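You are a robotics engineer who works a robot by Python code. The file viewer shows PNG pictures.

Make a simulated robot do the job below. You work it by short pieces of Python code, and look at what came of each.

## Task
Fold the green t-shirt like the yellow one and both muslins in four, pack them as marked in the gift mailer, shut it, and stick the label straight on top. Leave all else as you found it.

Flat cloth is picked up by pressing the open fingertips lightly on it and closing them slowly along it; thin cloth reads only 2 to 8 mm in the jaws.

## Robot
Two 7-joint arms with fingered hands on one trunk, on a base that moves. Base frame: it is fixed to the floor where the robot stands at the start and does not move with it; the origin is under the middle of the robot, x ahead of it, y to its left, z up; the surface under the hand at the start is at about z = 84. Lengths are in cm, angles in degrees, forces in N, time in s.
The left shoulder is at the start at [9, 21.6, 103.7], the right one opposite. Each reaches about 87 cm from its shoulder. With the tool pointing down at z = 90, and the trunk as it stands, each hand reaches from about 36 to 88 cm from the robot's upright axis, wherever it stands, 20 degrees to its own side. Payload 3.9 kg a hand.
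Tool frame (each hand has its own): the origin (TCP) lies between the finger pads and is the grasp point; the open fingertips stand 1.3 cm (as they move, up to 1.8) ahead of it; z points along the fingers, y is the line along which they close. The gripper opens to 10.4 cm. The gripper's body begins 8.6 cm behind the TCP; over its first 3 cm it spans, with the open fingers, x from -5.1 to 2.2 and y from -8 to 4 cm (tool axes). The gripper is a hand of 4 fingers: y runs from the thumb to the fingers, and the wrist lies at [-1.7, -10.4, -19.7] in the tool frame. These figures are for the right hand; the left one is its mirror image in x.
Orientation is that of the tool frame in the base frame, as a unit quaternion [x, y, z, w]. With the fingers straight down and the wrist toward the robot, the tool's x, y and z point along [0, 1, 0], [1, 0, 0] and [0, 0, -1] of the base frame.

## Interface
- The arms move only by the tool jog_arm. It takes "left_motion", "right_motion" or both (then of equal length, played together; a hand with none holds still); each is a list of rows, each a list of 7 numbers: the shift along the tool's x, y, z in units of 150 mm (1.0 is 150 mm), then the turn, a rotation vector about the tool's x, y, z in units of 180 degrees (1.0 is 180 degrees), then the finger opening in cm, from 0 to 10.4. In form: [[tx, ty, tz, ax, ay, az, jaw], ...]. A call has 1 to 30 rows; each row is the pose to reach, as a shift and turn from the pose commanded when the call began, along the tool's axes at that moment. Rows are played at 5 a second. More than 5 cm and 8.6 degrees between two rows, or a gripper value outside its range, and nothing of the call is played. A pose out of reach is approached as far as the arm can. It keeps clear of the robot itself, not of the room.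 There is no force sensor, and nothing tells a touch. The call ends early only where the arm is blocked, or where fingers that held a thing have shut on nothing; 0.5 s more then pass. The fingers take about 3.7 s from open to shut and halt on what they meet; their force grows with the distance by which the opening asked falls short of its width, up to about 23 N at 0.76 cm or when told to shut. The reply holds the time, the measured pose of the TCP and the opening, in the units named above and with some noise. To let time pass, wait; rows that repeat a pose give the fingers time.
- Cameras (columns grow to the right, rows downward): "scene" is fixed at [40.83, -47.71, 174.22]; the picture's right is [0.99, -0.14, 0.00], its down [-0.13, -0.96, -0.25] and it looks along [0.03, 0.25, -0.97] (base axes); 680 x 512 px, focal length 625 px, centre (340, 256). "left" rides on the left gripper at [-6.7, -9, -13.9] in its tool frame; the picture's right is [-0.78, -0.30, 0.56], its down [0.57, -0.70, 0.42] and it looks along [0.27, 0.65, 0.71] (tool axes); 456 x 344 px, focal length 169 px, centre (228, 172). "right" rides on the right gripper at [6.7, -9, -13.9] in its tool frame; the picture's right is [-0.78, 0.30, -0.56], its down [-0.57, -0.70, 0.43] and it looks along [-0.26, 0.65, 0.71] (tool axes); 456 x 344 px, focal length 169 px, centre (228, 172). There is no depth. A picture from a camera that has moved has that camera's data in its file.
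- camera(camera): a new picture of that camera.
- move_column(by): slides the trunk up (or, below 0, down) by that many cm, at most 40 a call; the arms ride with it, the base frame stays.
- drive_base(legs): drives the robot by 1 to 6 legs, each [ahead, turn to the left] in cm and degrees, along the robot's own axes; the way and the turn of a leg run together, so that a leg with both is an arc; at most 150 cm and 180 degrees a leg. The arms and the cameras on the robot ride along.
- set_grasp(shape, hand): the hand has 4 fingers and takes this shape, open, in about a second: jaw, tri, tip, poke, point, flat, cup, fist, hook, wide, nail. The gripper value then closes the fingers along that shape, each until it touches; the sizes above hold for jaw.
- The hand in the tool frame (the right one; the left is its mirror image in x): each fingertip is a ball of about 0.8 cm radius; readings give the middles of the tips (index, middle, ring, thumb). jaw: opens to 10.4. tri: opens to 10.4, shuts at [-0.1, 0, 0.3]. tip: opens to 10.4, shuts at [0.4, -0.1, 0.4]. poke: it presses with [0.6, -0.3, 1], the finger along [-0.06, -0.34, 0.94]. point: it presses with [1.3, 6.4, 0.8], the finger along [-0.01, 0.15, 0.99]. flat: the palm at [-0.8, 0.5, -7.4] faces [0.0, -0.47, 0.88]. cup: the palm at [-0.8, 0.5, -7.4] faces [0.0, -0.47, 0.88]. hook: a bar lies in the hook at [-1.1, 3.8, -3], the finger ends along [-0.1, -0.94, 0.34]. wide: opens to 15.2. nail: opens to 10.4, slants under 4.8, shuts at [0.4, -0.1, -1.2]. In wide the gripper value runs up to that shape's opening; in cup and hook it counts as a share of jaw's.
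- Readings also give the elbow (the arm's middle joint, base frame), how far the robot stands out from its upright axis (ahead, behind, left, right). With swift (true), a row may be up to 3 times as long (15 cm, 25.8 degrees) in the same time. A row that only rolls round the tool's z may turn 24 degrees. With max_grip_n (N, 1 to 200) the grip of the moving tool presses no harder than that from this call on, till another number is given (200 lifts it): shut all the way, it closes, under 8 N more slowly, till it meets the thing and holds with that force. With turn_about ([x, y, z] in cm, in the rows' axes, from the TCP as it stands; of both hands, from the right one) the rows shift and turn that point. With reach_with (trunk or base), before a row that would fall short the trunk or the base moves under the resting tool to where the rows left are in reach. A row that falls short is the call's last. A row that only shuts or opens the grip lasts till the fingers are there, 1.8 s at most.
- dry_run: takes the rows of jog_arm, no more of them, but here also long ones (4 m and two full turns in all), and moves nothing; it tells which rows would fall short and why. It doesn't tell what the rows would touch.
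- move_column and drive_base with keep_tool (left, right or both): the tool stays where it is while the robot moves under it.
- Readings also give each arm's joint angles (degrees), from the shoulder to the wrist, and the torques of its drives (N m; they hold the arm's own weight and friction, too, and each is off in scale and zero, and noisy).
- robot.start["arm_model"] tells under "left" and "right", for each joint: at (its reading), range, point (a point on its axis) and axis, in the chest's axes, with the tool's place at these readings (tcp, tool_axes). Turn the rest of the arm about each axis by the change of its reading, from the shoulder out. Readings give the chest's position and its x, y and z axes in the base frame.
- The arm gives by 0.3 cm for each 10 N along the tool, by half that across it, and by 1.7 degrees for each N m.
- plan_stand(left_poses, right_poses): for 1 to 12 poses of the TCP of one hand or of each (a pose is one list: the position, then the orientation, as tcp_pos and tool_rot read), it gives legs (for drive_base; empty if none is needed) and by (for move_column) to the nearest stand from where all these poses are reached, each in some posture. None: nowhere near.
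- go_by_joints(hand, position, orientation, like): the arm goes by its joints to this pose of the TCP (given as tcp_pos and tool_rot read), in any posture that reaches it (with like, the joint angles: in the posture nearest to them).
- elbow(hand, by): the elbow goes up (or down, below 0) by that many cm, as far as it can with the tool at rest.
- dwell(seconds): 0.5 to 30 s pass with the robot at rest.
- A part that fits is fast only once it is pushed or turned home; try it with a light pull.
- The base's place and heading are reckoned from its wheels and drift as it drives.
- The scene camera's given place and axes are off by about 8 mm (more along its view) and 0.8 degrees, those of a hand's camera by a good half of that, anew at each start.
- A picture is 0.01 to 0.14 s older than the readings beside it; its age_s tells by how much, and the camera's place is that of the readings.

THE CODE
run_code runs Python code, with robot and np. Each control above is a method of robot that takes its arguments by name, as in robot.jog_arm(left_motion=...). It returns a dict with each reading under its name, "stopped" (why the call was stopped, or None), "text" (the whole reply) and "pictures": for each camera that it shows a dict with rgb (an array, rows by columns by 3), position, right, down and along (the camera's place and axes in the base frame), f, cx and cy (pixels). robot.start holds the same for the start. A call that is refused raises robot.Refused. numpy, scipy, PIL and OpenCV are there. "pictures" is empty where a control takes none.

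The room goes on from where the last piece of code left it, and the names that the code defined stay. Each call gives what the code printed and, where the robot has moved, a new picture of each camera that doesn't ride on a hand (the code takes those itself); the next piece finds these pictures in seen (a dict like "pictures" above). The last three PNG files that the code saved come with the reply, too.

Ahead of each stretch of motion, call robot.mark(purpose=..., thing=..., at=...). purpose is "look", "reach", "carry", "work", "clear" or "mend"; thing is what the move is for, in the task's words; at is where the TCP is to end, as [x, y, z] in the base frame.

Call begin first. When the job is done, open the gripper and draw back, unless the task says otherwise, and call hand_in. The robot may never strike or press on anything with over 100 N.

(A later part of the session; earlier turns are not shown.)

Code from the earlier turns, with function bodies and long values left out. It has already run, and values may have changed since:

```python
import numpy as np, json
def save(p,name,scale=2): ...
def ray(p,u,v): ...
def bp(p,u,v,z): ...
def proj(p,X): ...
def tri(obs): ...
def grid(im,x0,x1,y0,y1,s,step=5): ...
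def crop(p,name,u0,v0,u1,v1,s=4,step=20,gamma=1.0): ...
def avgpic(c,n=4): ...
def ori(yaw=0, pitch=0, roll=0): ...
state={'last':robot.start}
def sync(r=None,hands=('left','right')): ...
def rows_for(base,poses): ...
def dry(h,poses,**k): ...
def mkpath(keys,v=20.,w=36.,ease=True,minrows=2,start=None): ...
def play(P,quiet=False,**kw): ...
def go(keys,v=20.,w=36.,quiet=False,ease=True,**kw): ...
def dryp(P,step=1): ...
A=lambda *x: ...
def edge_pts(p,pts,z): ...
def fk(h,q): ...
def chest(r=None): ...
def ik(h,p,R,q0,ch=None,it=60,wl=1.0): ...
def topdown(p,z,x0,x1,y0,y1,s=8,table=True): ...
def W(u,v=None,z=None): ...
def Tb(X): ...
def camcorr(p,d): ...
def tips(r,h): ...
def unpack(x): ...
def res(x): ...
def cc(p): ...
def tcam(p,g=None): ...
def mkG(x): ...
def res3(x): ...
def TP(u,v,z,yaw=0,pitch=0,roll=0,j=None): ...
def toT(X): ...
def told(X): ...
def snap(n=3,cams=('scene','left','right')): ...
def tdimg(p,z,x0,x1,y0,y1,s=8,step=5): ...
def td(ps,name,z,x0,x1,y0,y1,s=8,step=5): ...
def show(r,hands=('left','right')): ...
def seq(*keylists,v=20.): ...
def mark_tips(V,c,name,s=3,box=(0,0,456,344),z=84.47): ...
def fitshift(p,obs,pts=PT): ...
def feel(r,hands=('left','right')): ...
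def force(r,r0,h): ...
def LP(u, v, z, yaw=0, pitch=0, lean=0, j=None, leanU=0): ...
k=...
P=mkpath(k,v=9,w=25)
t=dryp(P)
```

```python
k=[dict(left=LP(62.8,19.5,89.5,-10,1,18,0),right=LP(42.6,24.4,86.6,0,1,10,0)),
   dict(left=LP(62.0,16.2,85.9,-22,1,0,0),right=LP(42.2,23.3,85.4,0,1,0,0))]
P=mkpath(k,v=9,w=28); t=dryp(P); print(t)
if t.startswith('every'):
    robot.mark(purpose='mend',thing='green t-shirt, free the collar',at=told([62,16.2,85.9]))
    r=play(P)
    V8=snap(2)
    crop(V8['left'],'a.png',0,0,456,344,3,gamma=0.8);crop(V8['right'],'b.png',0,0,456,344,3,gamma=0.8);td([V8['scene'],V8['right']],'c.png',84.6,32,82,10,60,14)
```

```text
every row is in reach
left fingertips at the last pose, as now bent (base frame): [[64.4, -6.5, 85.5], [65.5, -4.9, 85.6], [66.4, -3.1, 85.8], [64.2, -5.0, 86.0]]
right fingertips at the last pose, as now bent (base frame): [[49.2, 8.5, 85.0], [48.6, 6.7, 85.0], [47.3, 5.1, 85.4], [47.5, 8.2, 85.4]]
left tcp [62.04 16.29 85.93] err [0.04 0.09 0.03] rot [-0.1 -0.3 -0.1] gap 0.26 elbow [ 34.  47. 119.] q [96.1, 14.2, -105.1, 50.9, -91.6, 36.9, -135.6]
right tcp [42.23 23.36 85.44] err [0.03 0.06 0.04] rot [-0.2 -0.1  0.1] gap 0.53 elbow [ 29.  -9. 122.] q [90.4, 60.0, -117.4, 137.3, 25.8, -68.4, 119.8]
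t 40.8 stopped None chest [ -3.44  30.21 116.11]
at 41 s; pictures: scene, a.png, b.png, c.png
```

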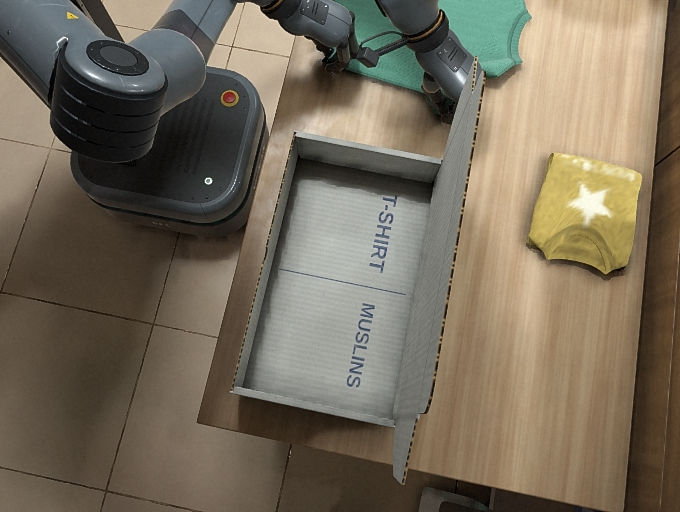

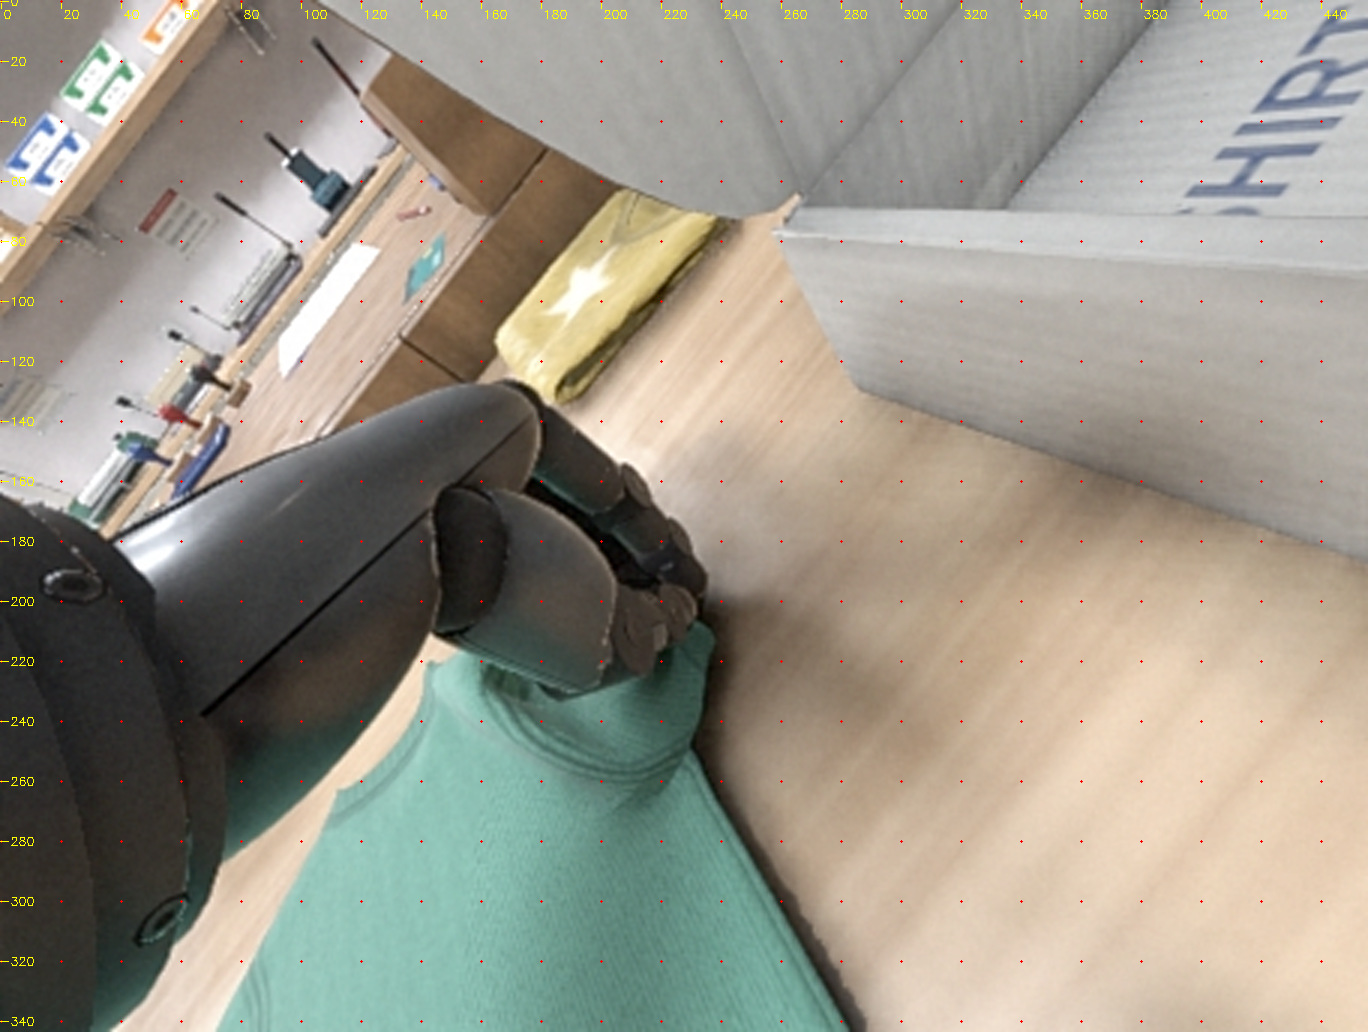

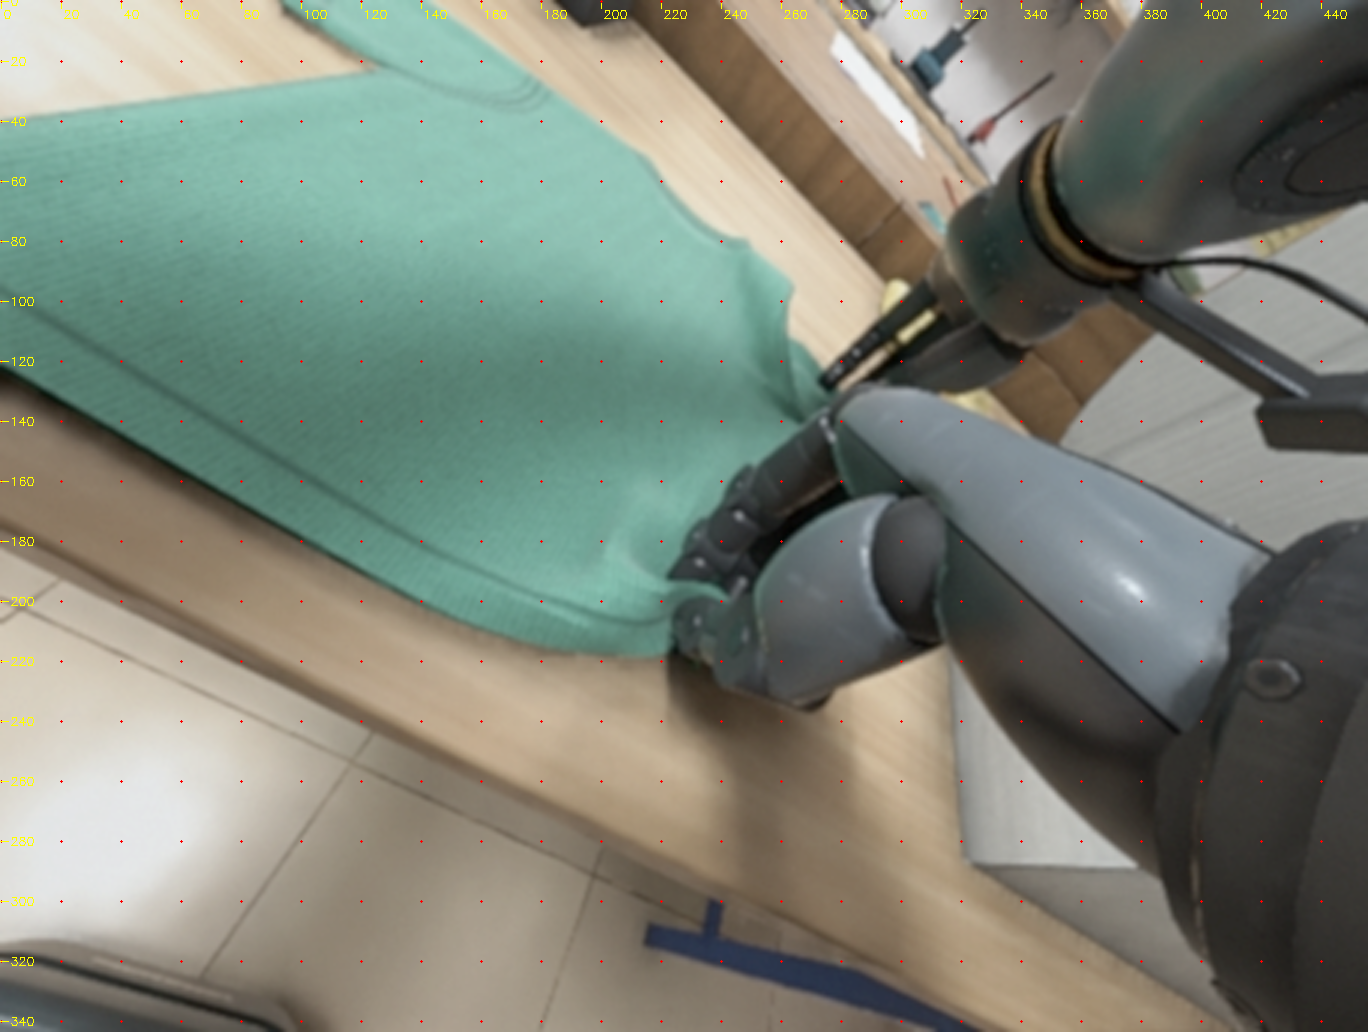

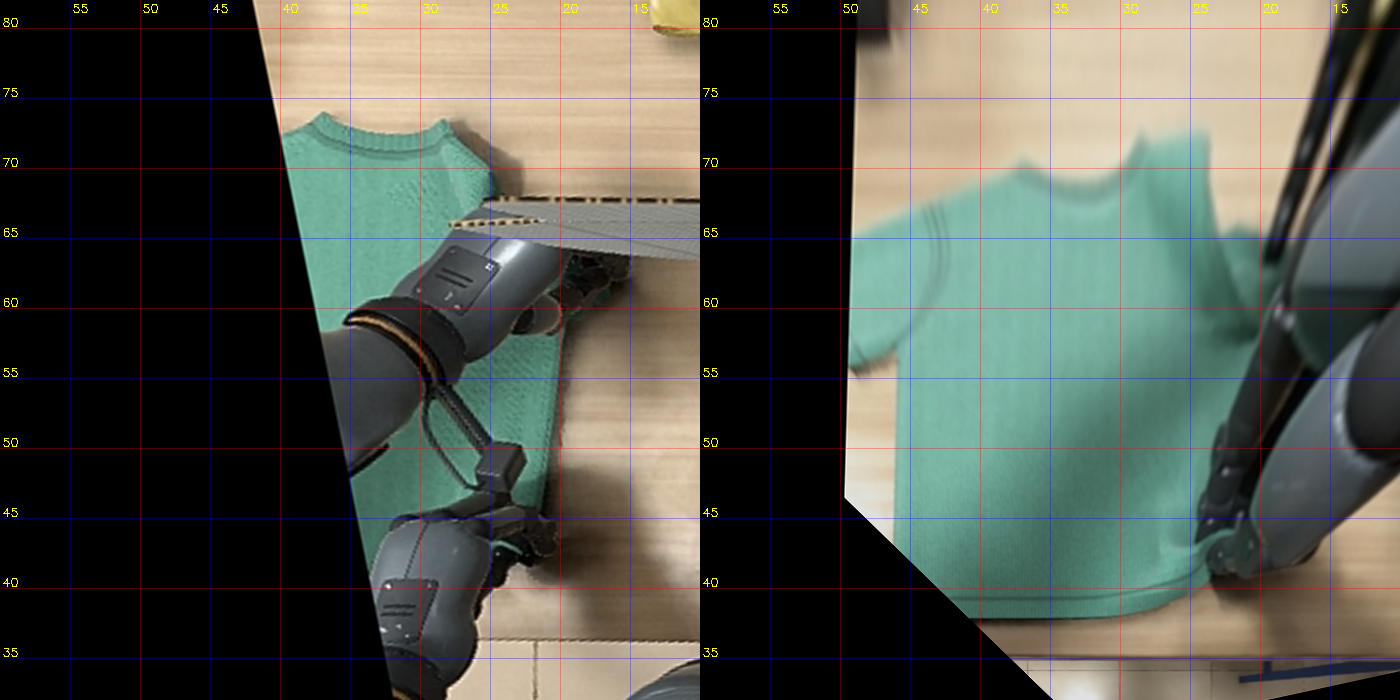

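```python
k=[dict(left=LP(62.6,18,89.8,-16,1,10,0),right=LP(42.1,24,86.9,0,1,8,0)),
   dict(left=LP(63.2,23.5,92.5,-5,1,30,0),right=LP(42.0,26.3,88.0,0,1,22,0)),
   dict(left=LP(63.4,28.6,91.3,5,1,52,0),right=LP(41.9,28.2,87.5,0,1,34,0)),
   dict(left=LP(63.4,31,89.0,10,1,64,0),right=LP(41.8,29.0,86.5,0,1,40,0))]
P=mkpath(k,v=10,w=30); t=dryp(P); print(len(P['left']),t)
if t.startswith('every'):
    robot.mark(purpose='work',thing='green t-shirt, fold the right side in',at=told([63.4,31,89]))
    r=play(P)
    V9=snap(2)
    crop(V9['left'],'a.png',0,0,456,344,3,gamma=0.8);crop(V9['scene'],'b.png',280,0,560,150,5);td([V9['scene'],V9['left']],'c.png',85,32,82,10,60,14)
```

```text
14 every row is in reach
left fingertips at the last pose, as now bent (base frame): [[71.2, 7.4, 89.4], [71.1, 8.4, 87.8], [70.6, 9.6, 86.3], [70.4, 8.5, 89.0]]
right fingertips at the last pose, as now bent (base frame): [[50.6, 13.6, 85.7], [50.0, 12.2, 86.9], [49.0, 11.3, 88.5], [49.0, 13.7, 86.5]]
left tcp [63.4  31.01 89.01] err [0.   0.01 0.01] rot [0.1 0.1 0.2] gap 0.26 elbow [ 26.  69. 105.] q [48.6, 46.4, -64.2, 73.7, -59.0, 14.3, -155.9]
right tcp [41.84 28.99 86.53] err [ 0.04 -0.01  0.03] rot [-0.2  0.1 -0.1] gap 0.51 elbow [ 34.  11. 122.] q [100.1, 20.5, -110.5, 115.3, 62.1, -100.8, 105.3]
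t 44.5 stopped None chest [ -3.45  30.19 116.22]
at 45 s; pictures: scene, a.png, b.png, c.png
```

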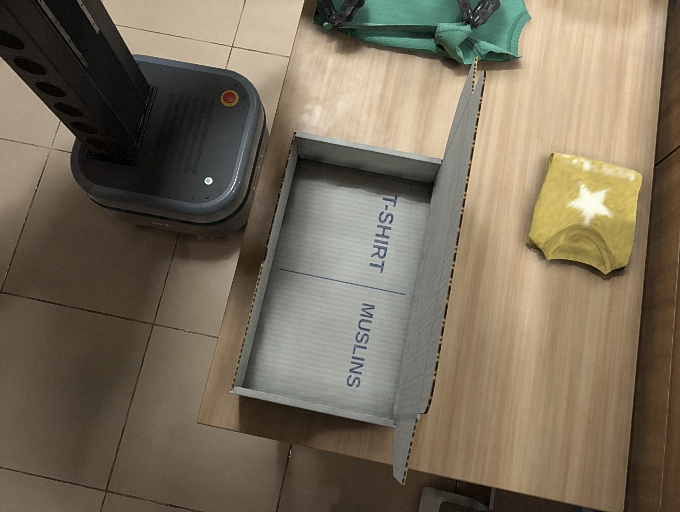

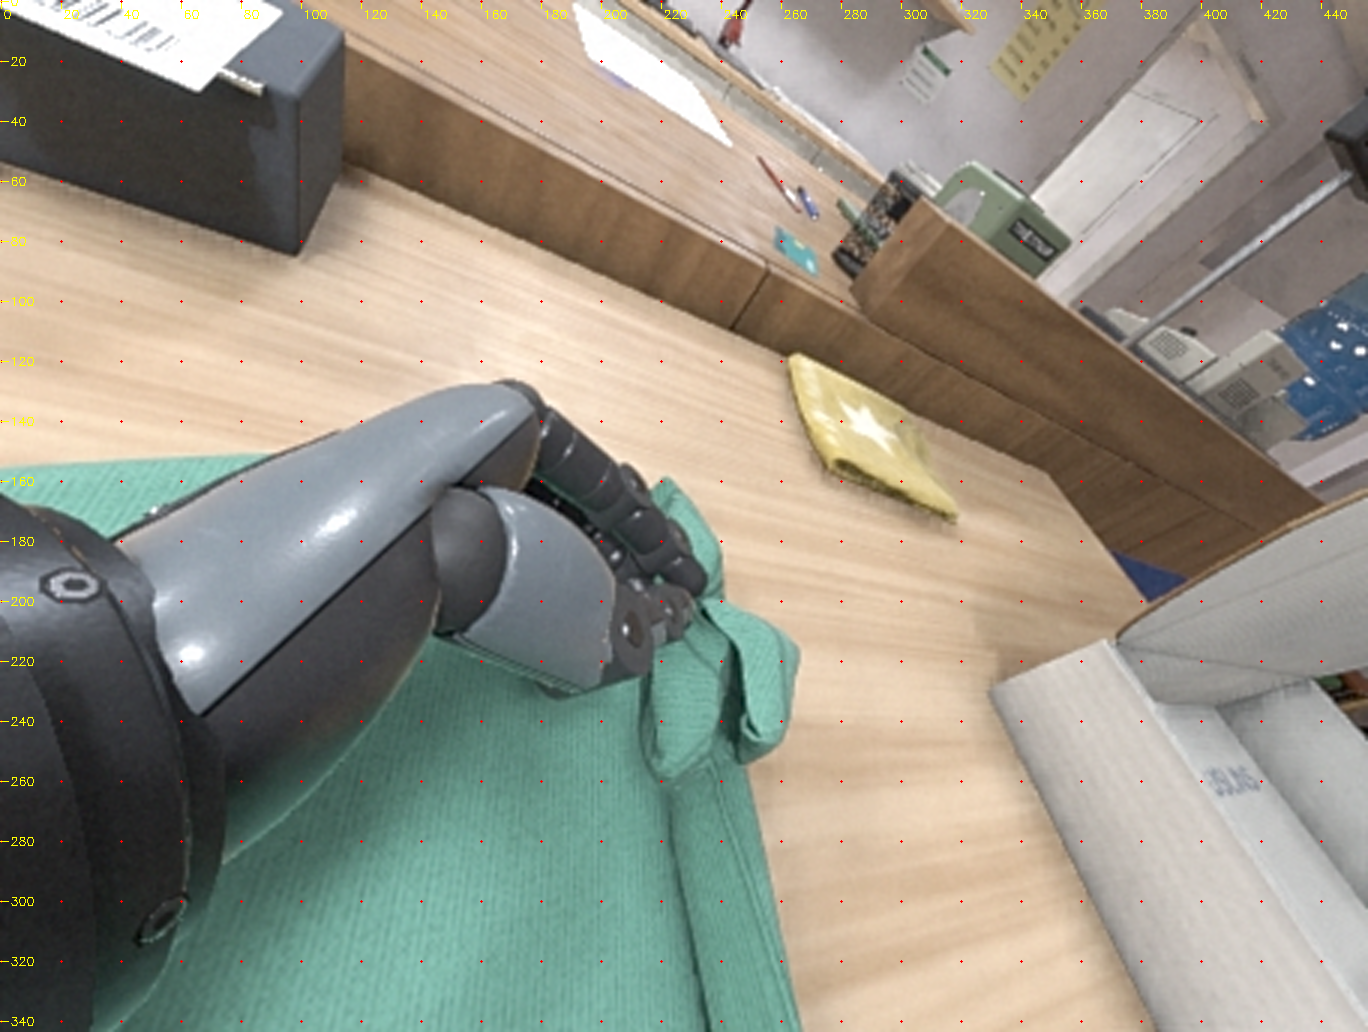

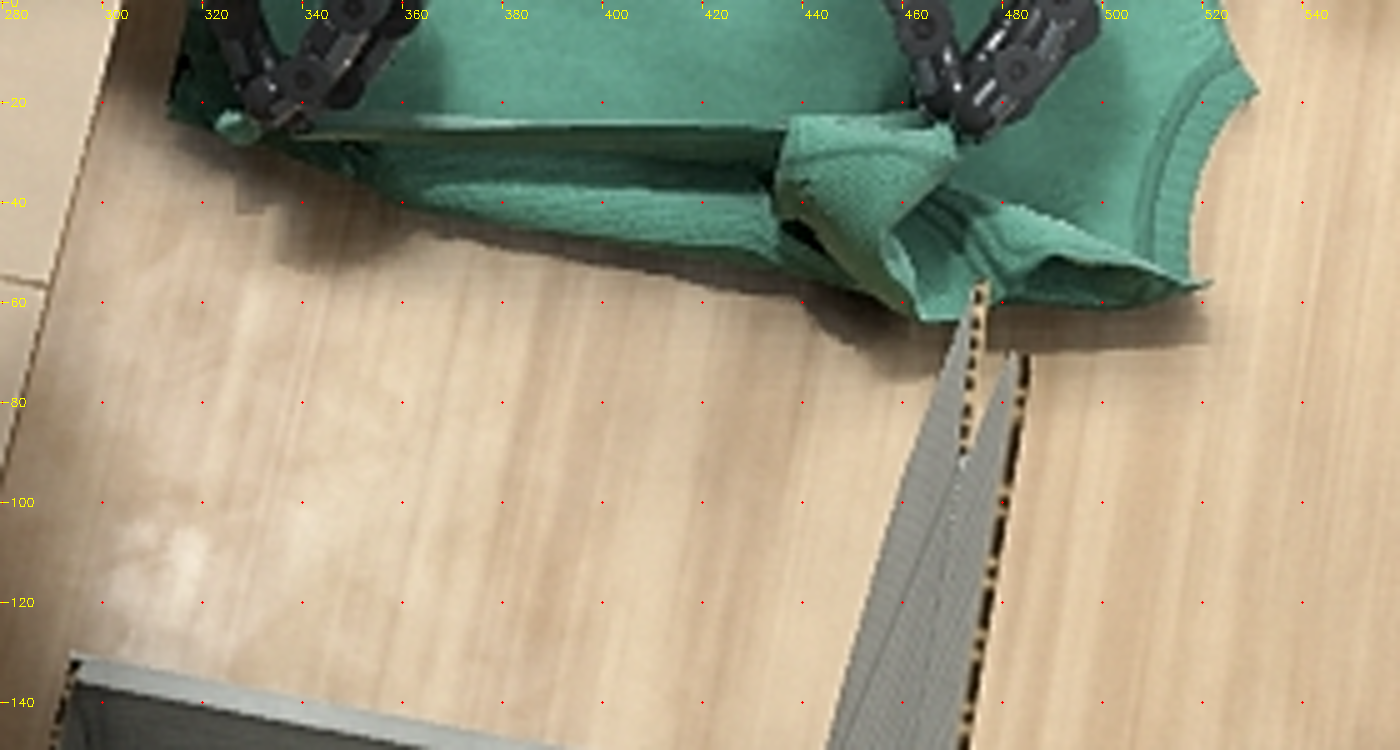

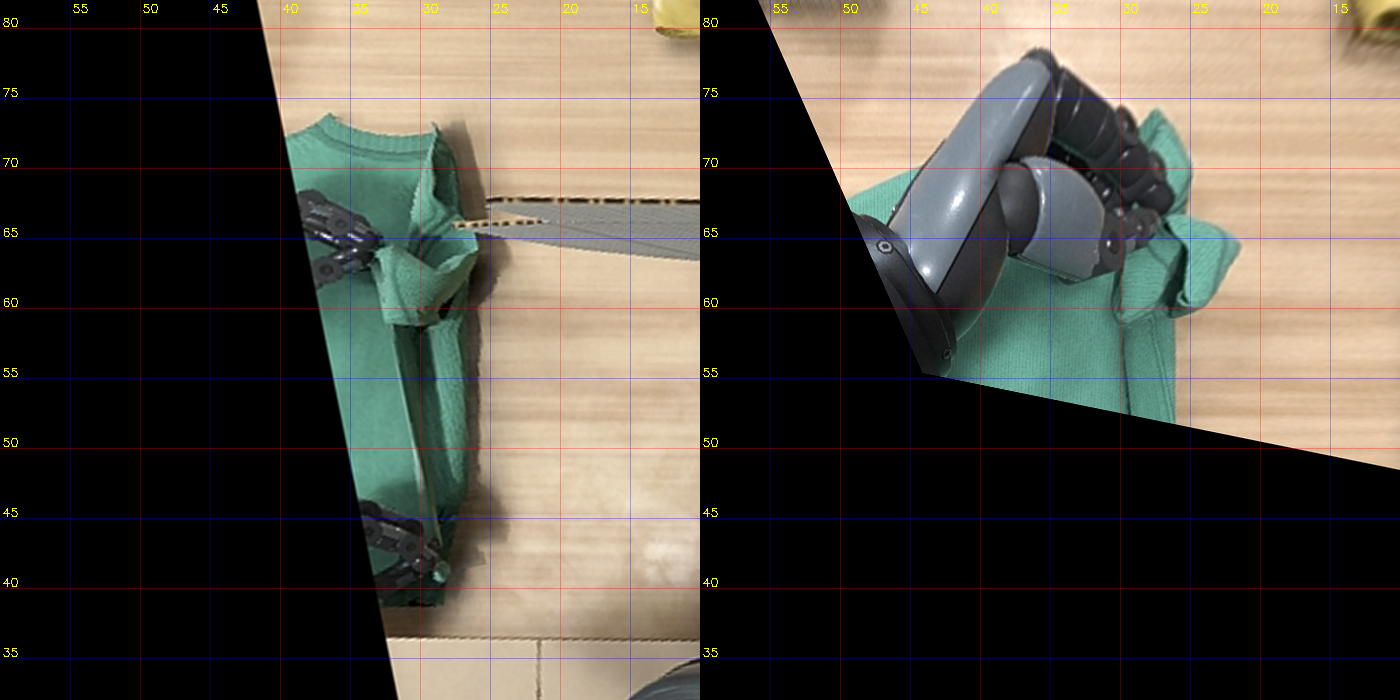

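```python
k=[dict(left=LP(63.0,35.3,88.6,10,1,60,0),right=LP(41.8,30.8,86.3,0,1,40,0))]
P=mkpath(k,v=6,w=30); t=dryp(P); print(len(P['left']),t)
if t.startswith('every'):
    robot.mark(purpose='work',thing='green t-shirt, lay the right side down',at=told([63,35.3,88.6]))
    r=play(P)
    V9=snap(2)
    crop(V9['left'],'a.png',0,0,456,344,3,gamma=0.8);crop(V9['scene'],'b.png',280,0,560,150,5);td([V9['scene'],V9['left']],'c.png',85,32,82,10,60,14)
```

```text
6 every row is in reach
left fingertips at the last pose, as now bent (base frame): [[72.2, 11.6, 89.0], [72.2, 12.6, 87.4], [71.7, 14.0, 86.0], [71.5, 12.7, 88.6]]
right fingertips at the last pose, as now bent (base frame): [[51.2, 15.3, 85.5], [50.7, 13.9, 86.7], [49.6, 13.0, 88.2], [49.6, 15.4, 86.3]]
left tcp [62.94 35.17 88.63] err [-0.06 -0.13  0.03] rot [ 0.1 -0.3 -0.1] gap 0.26 elbow [ 24.  71. 106.] q [48.0, 52.3, -64.1, 76.5, -59.9, 16.7, -155.6]
right tcp [41.83 30.8  86.29] err [ 0.03  0.   -0.01] rot [-0.2  0.1 -0.1] gap 0.51 elbow [ 34.  13. 122.] q [100.7, 17.2, -109.7, 112.1, 63.9, -100.7, 105.0]
t 46.4 stopped None chest [ -3.45  30.19 116.02]
at 46 s; pictures: scene, a.png, b.png, c.png
```

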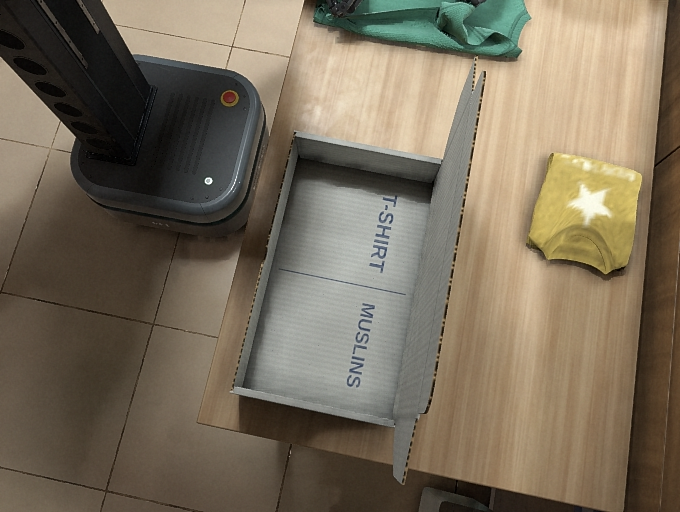

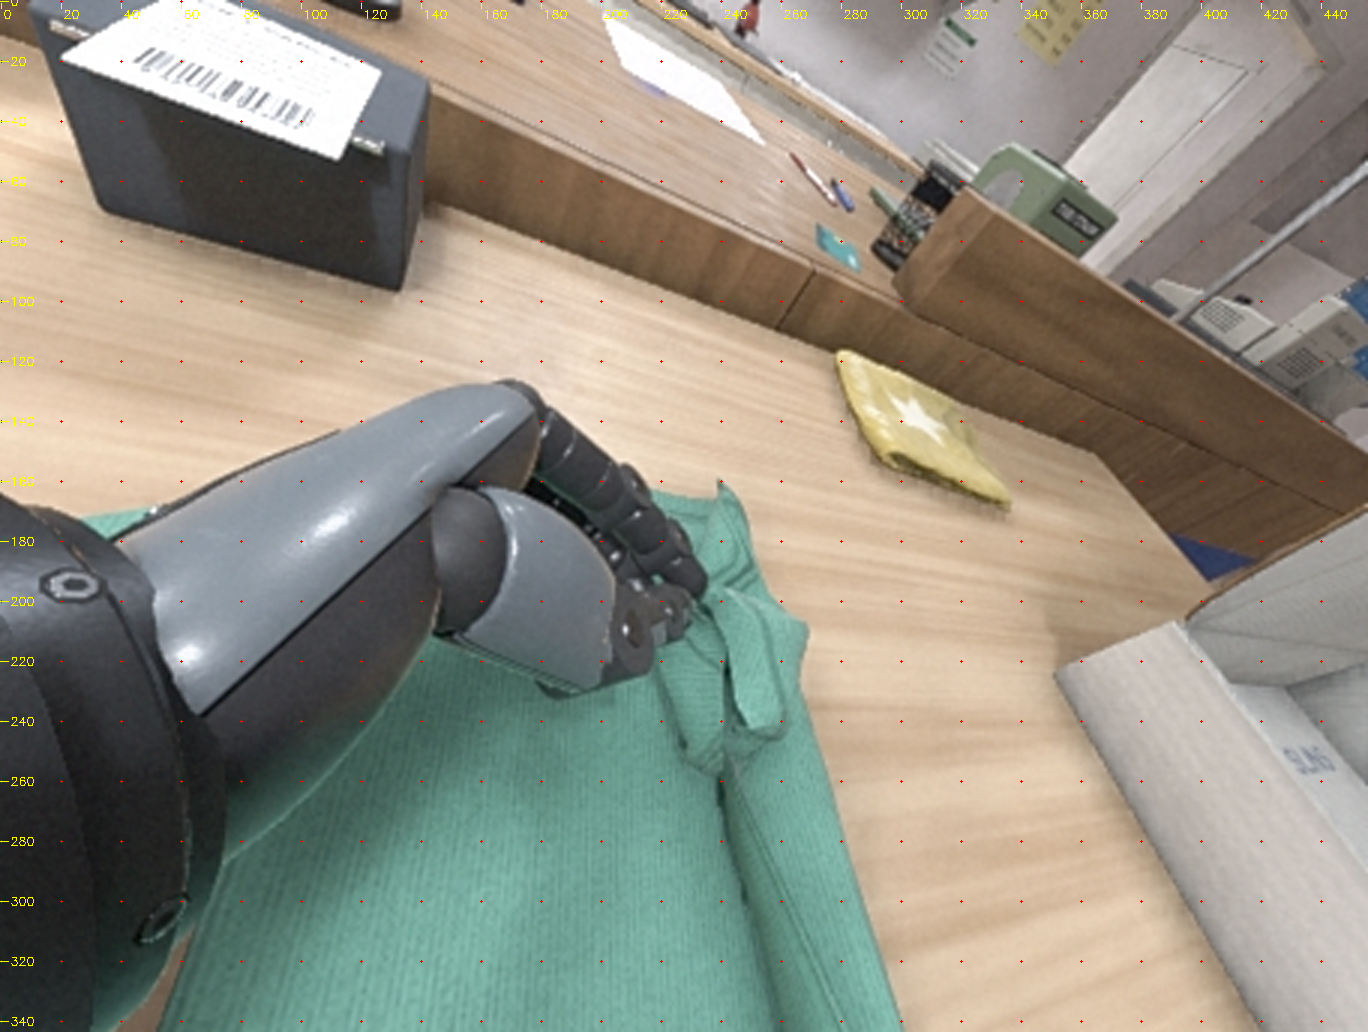

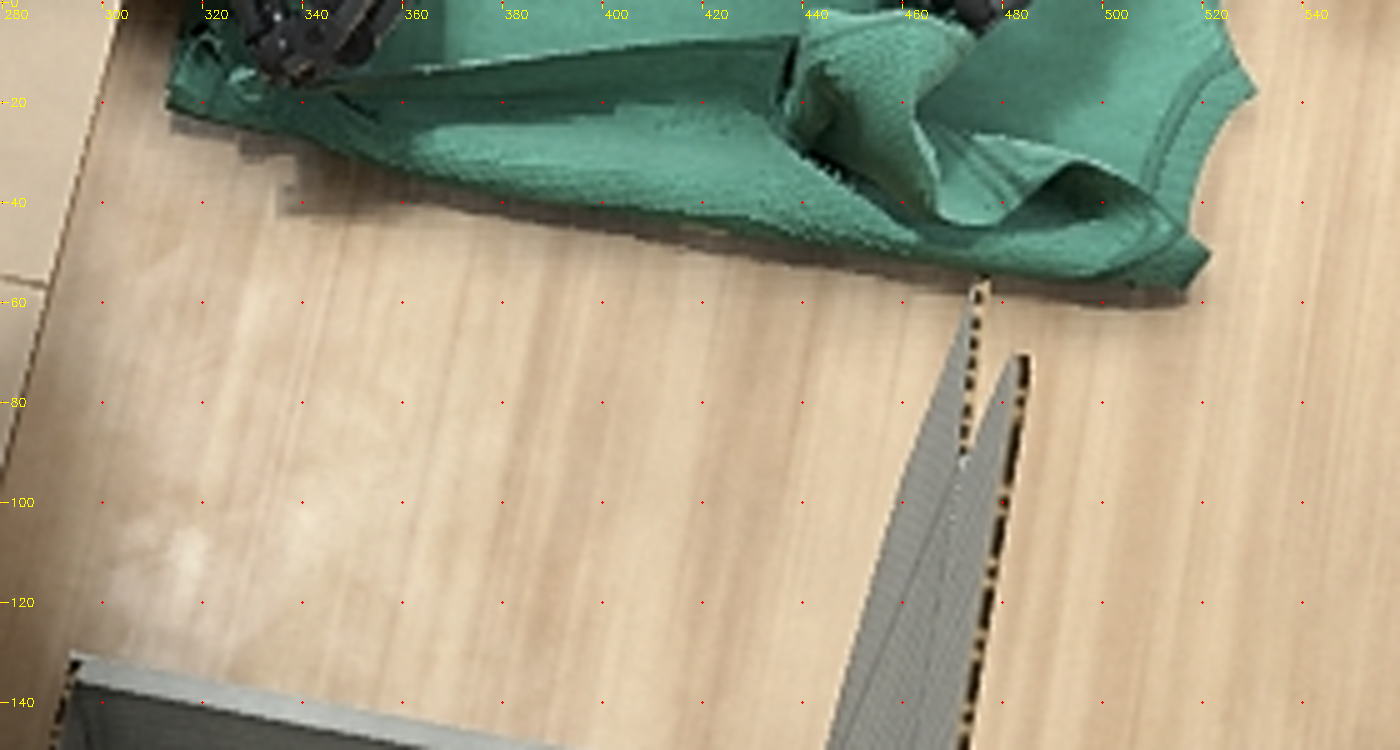

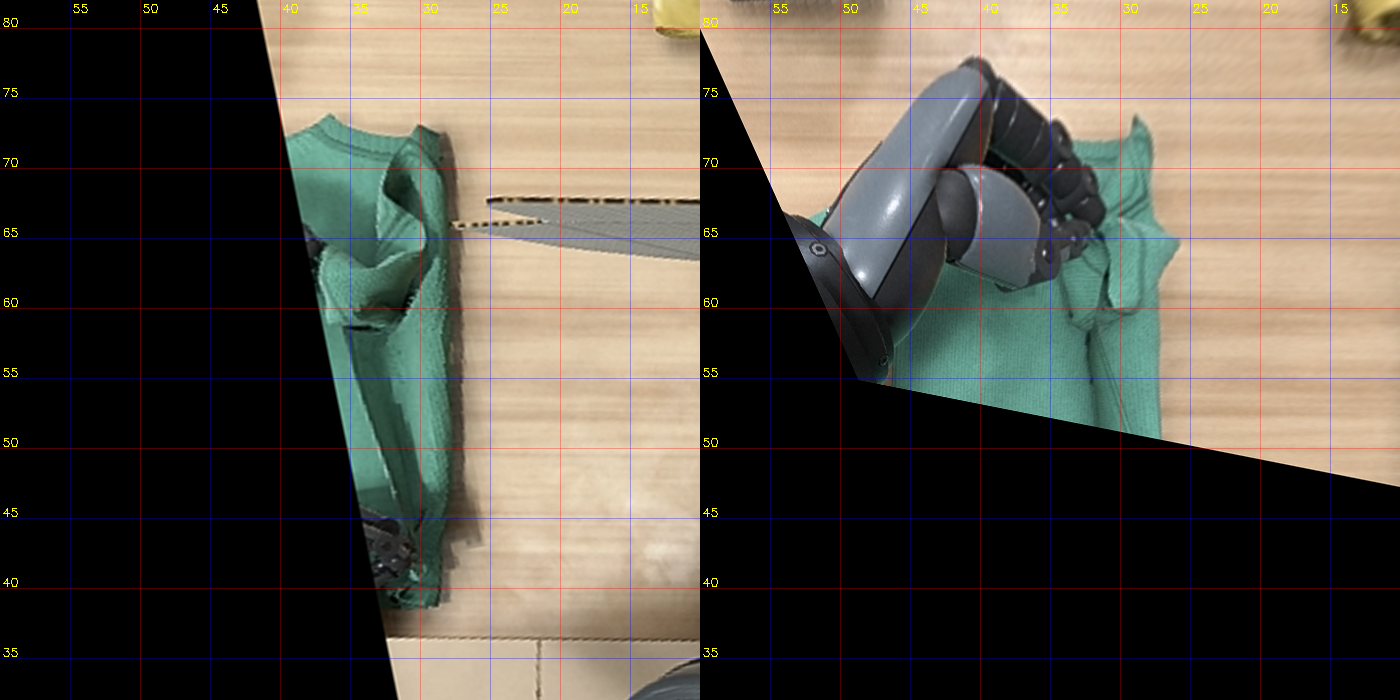

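```python
robot.mark(purpose='mend',thing='green t-shirt, right sleeve',at=told([63,35,95]))
k=[dict(left=LP(63.0,34.5,88.6,10,1,60,3.0),t=1.1),dict(left=LP(63.0,36,91.5,5,1,45,4.0)),dict(left=LP(63.0,35,95,-5,1,20,4.0))]
P=mkpath(k,v=10,w=35); t=dryp(P); print(len(P['left']),t)
if t.startswith('every'):
    r=play(P)
    V10=snap(2)
    crop(V10['left'],'a.png',150,60,456,344,4,gamma=0.8);crop(V10['scene'],'b.png',280,0,560,150,5);crop(V10['right'],'c.png',150,20,350,260,4,gamma=0.8)
```

```text
14 every row is in reach
left fingertips at the last pose, as now bent (base frame): [[71.9, 11.1, 95.0], [72.5, 12.7, 94.3], [72.8, 14.6, 93.9], [71.4, 12.4, 95.1]]
left tcp [62.98 34.93 95.09] err [-0.02 -0.07  0.09] rot [ 0.1  0.2 -0.1] gap 3.81 elbow [ 30.  68. 122.] q [89.8, 56.6, -93.1, 82.6, -93.9, 33.5, -126.6]
t 50.2 stopped None chest [ -3.42  30.17 115.92]
at 50 s; pictures: scene, a.png, b.png, c.png
```

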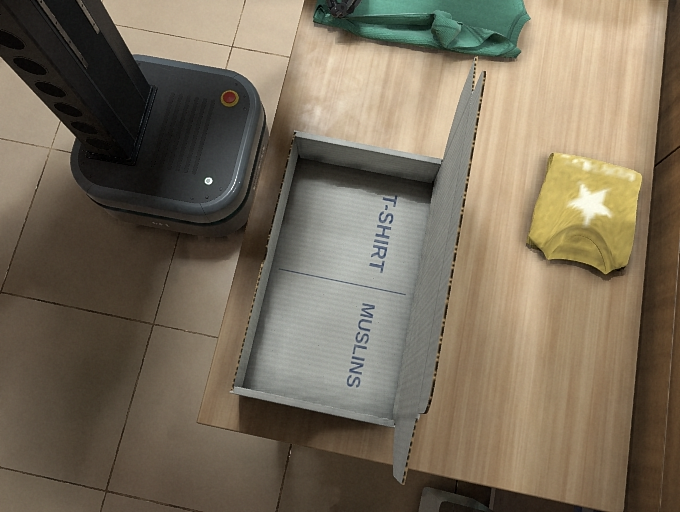

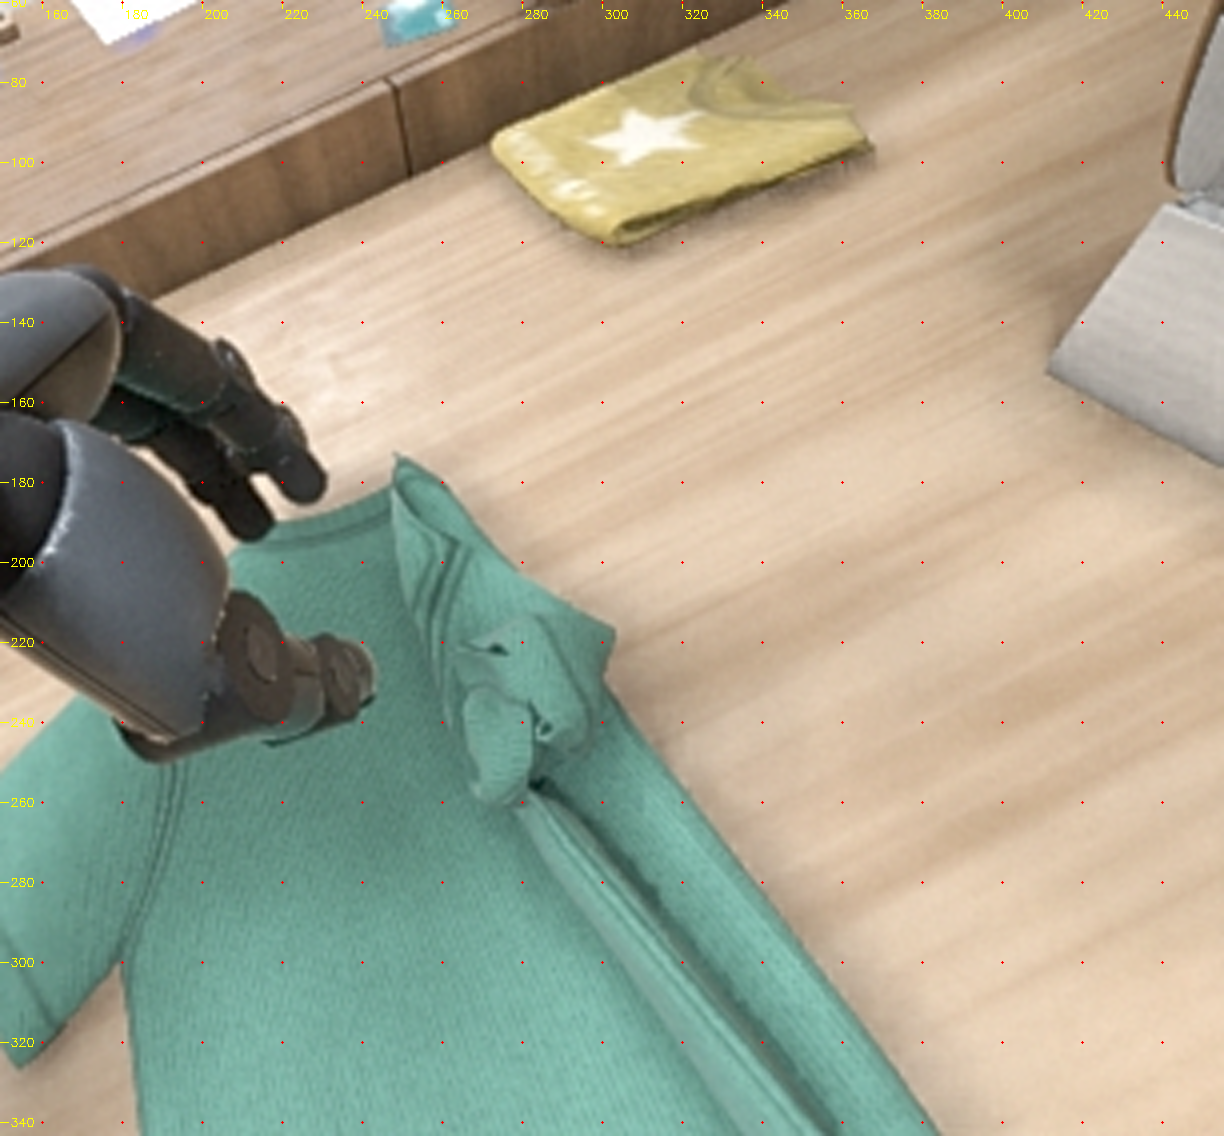

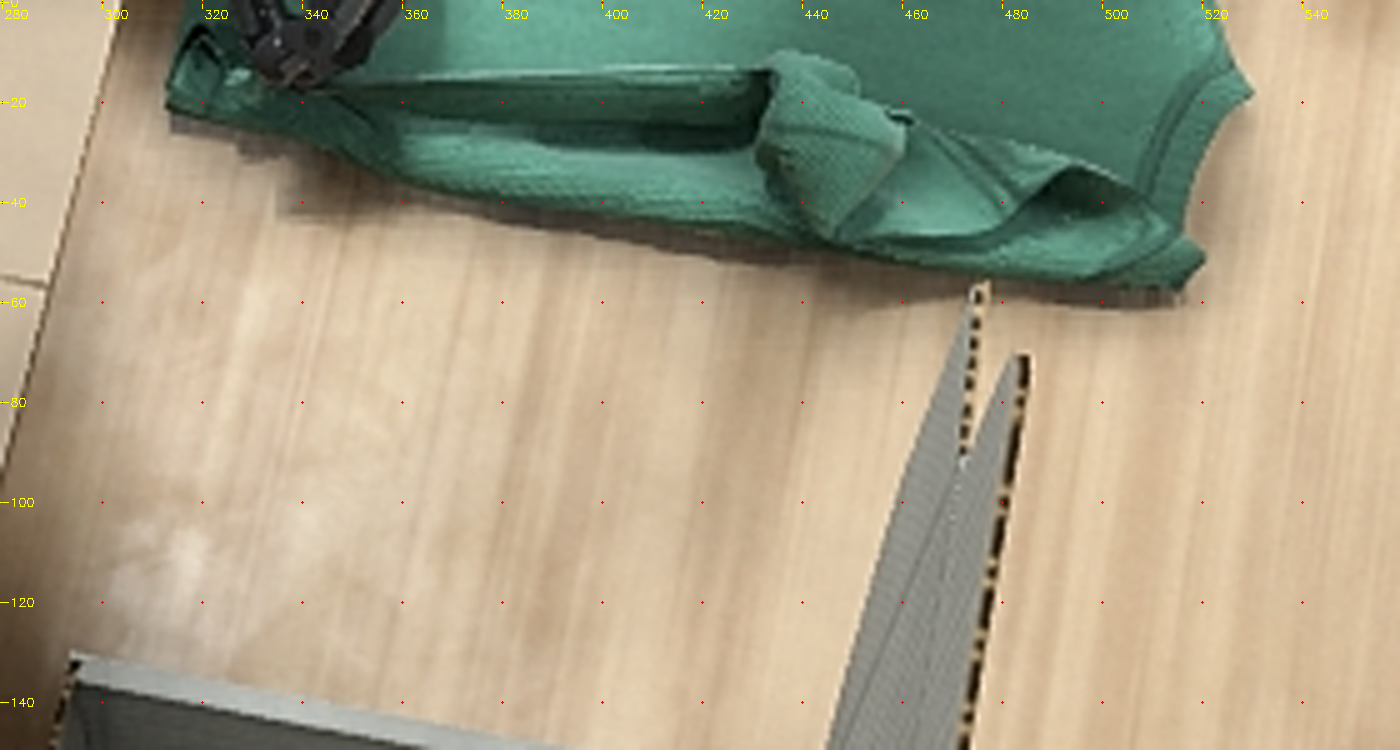

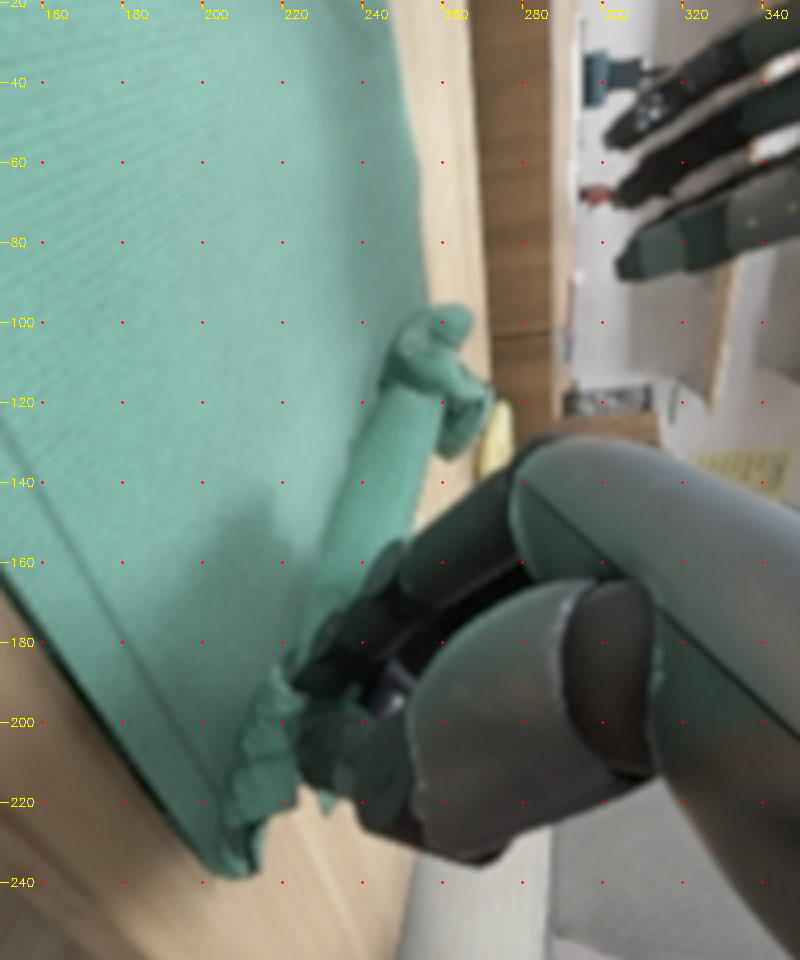

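```python
V10=snap(8)
def enh(a,lo=2,hi=99.5):
    a=a.astype(np.float32); g=a.mean(2); l,h=np.percentile(g,lo),np.percentile(g,hi)
    return np.clip((a-l)/(h-l)*235+10,0,255).astype(np.uint8)
def zoom(p,name,u0,v0,u1,v1,s=10,step=10,lo=1,hi=99):
    a=p['rgb'].copy(); a[v0:v1,u0:u1]=enh(a[v0:v1,u0:u1],lo,hi); crop(a,name,u0,v0,u1,v1,s,step)
zoom(V10['left'],'a.png',235,165,325,280,10); zoom(V10['scene'],'b.png',415,0,535,70,11); zoom(V10['right'],'c.png',230,85,290,150,12)
Lc,Sc,Rc_=V10['left'],V10['scene'],V10['right']
print(tri([(Lc,303.7,218),(Sc,447.6,48.6)]),tri([(Lc,282,260),(Sc,434,14)]),tri([(Lc,297.5,246),(Sc,431,30)]),tri([(Lc,285,213.5),(Sc,460,28)]),tri([(Lc,263,196),(Sc,495,33)]))
```

```text
(array([60.88, 26.75, 86.98]), [array([-0.8, -0.7]), array([-0.8,  0.2])]) (array([57.69, 32.06, 87.66]), [array([-1.2, -1.5]), array([-1.2,  0.1])]) (array([58.  , 29.51, 87.18]), [array([0.8, 1. ]), array([ 0.8, -0.1])]) (array([61.86, 29.05, 89.28]), [array([-2.2, -2.1]), array([-2.2,  0.7])]) (array([67.11, 30.05, 87.53]), [array([-4.9, -4. ]), array([-5.7,  2.6])])
at 50 s; pictures: a.png, b.png, c.png
```

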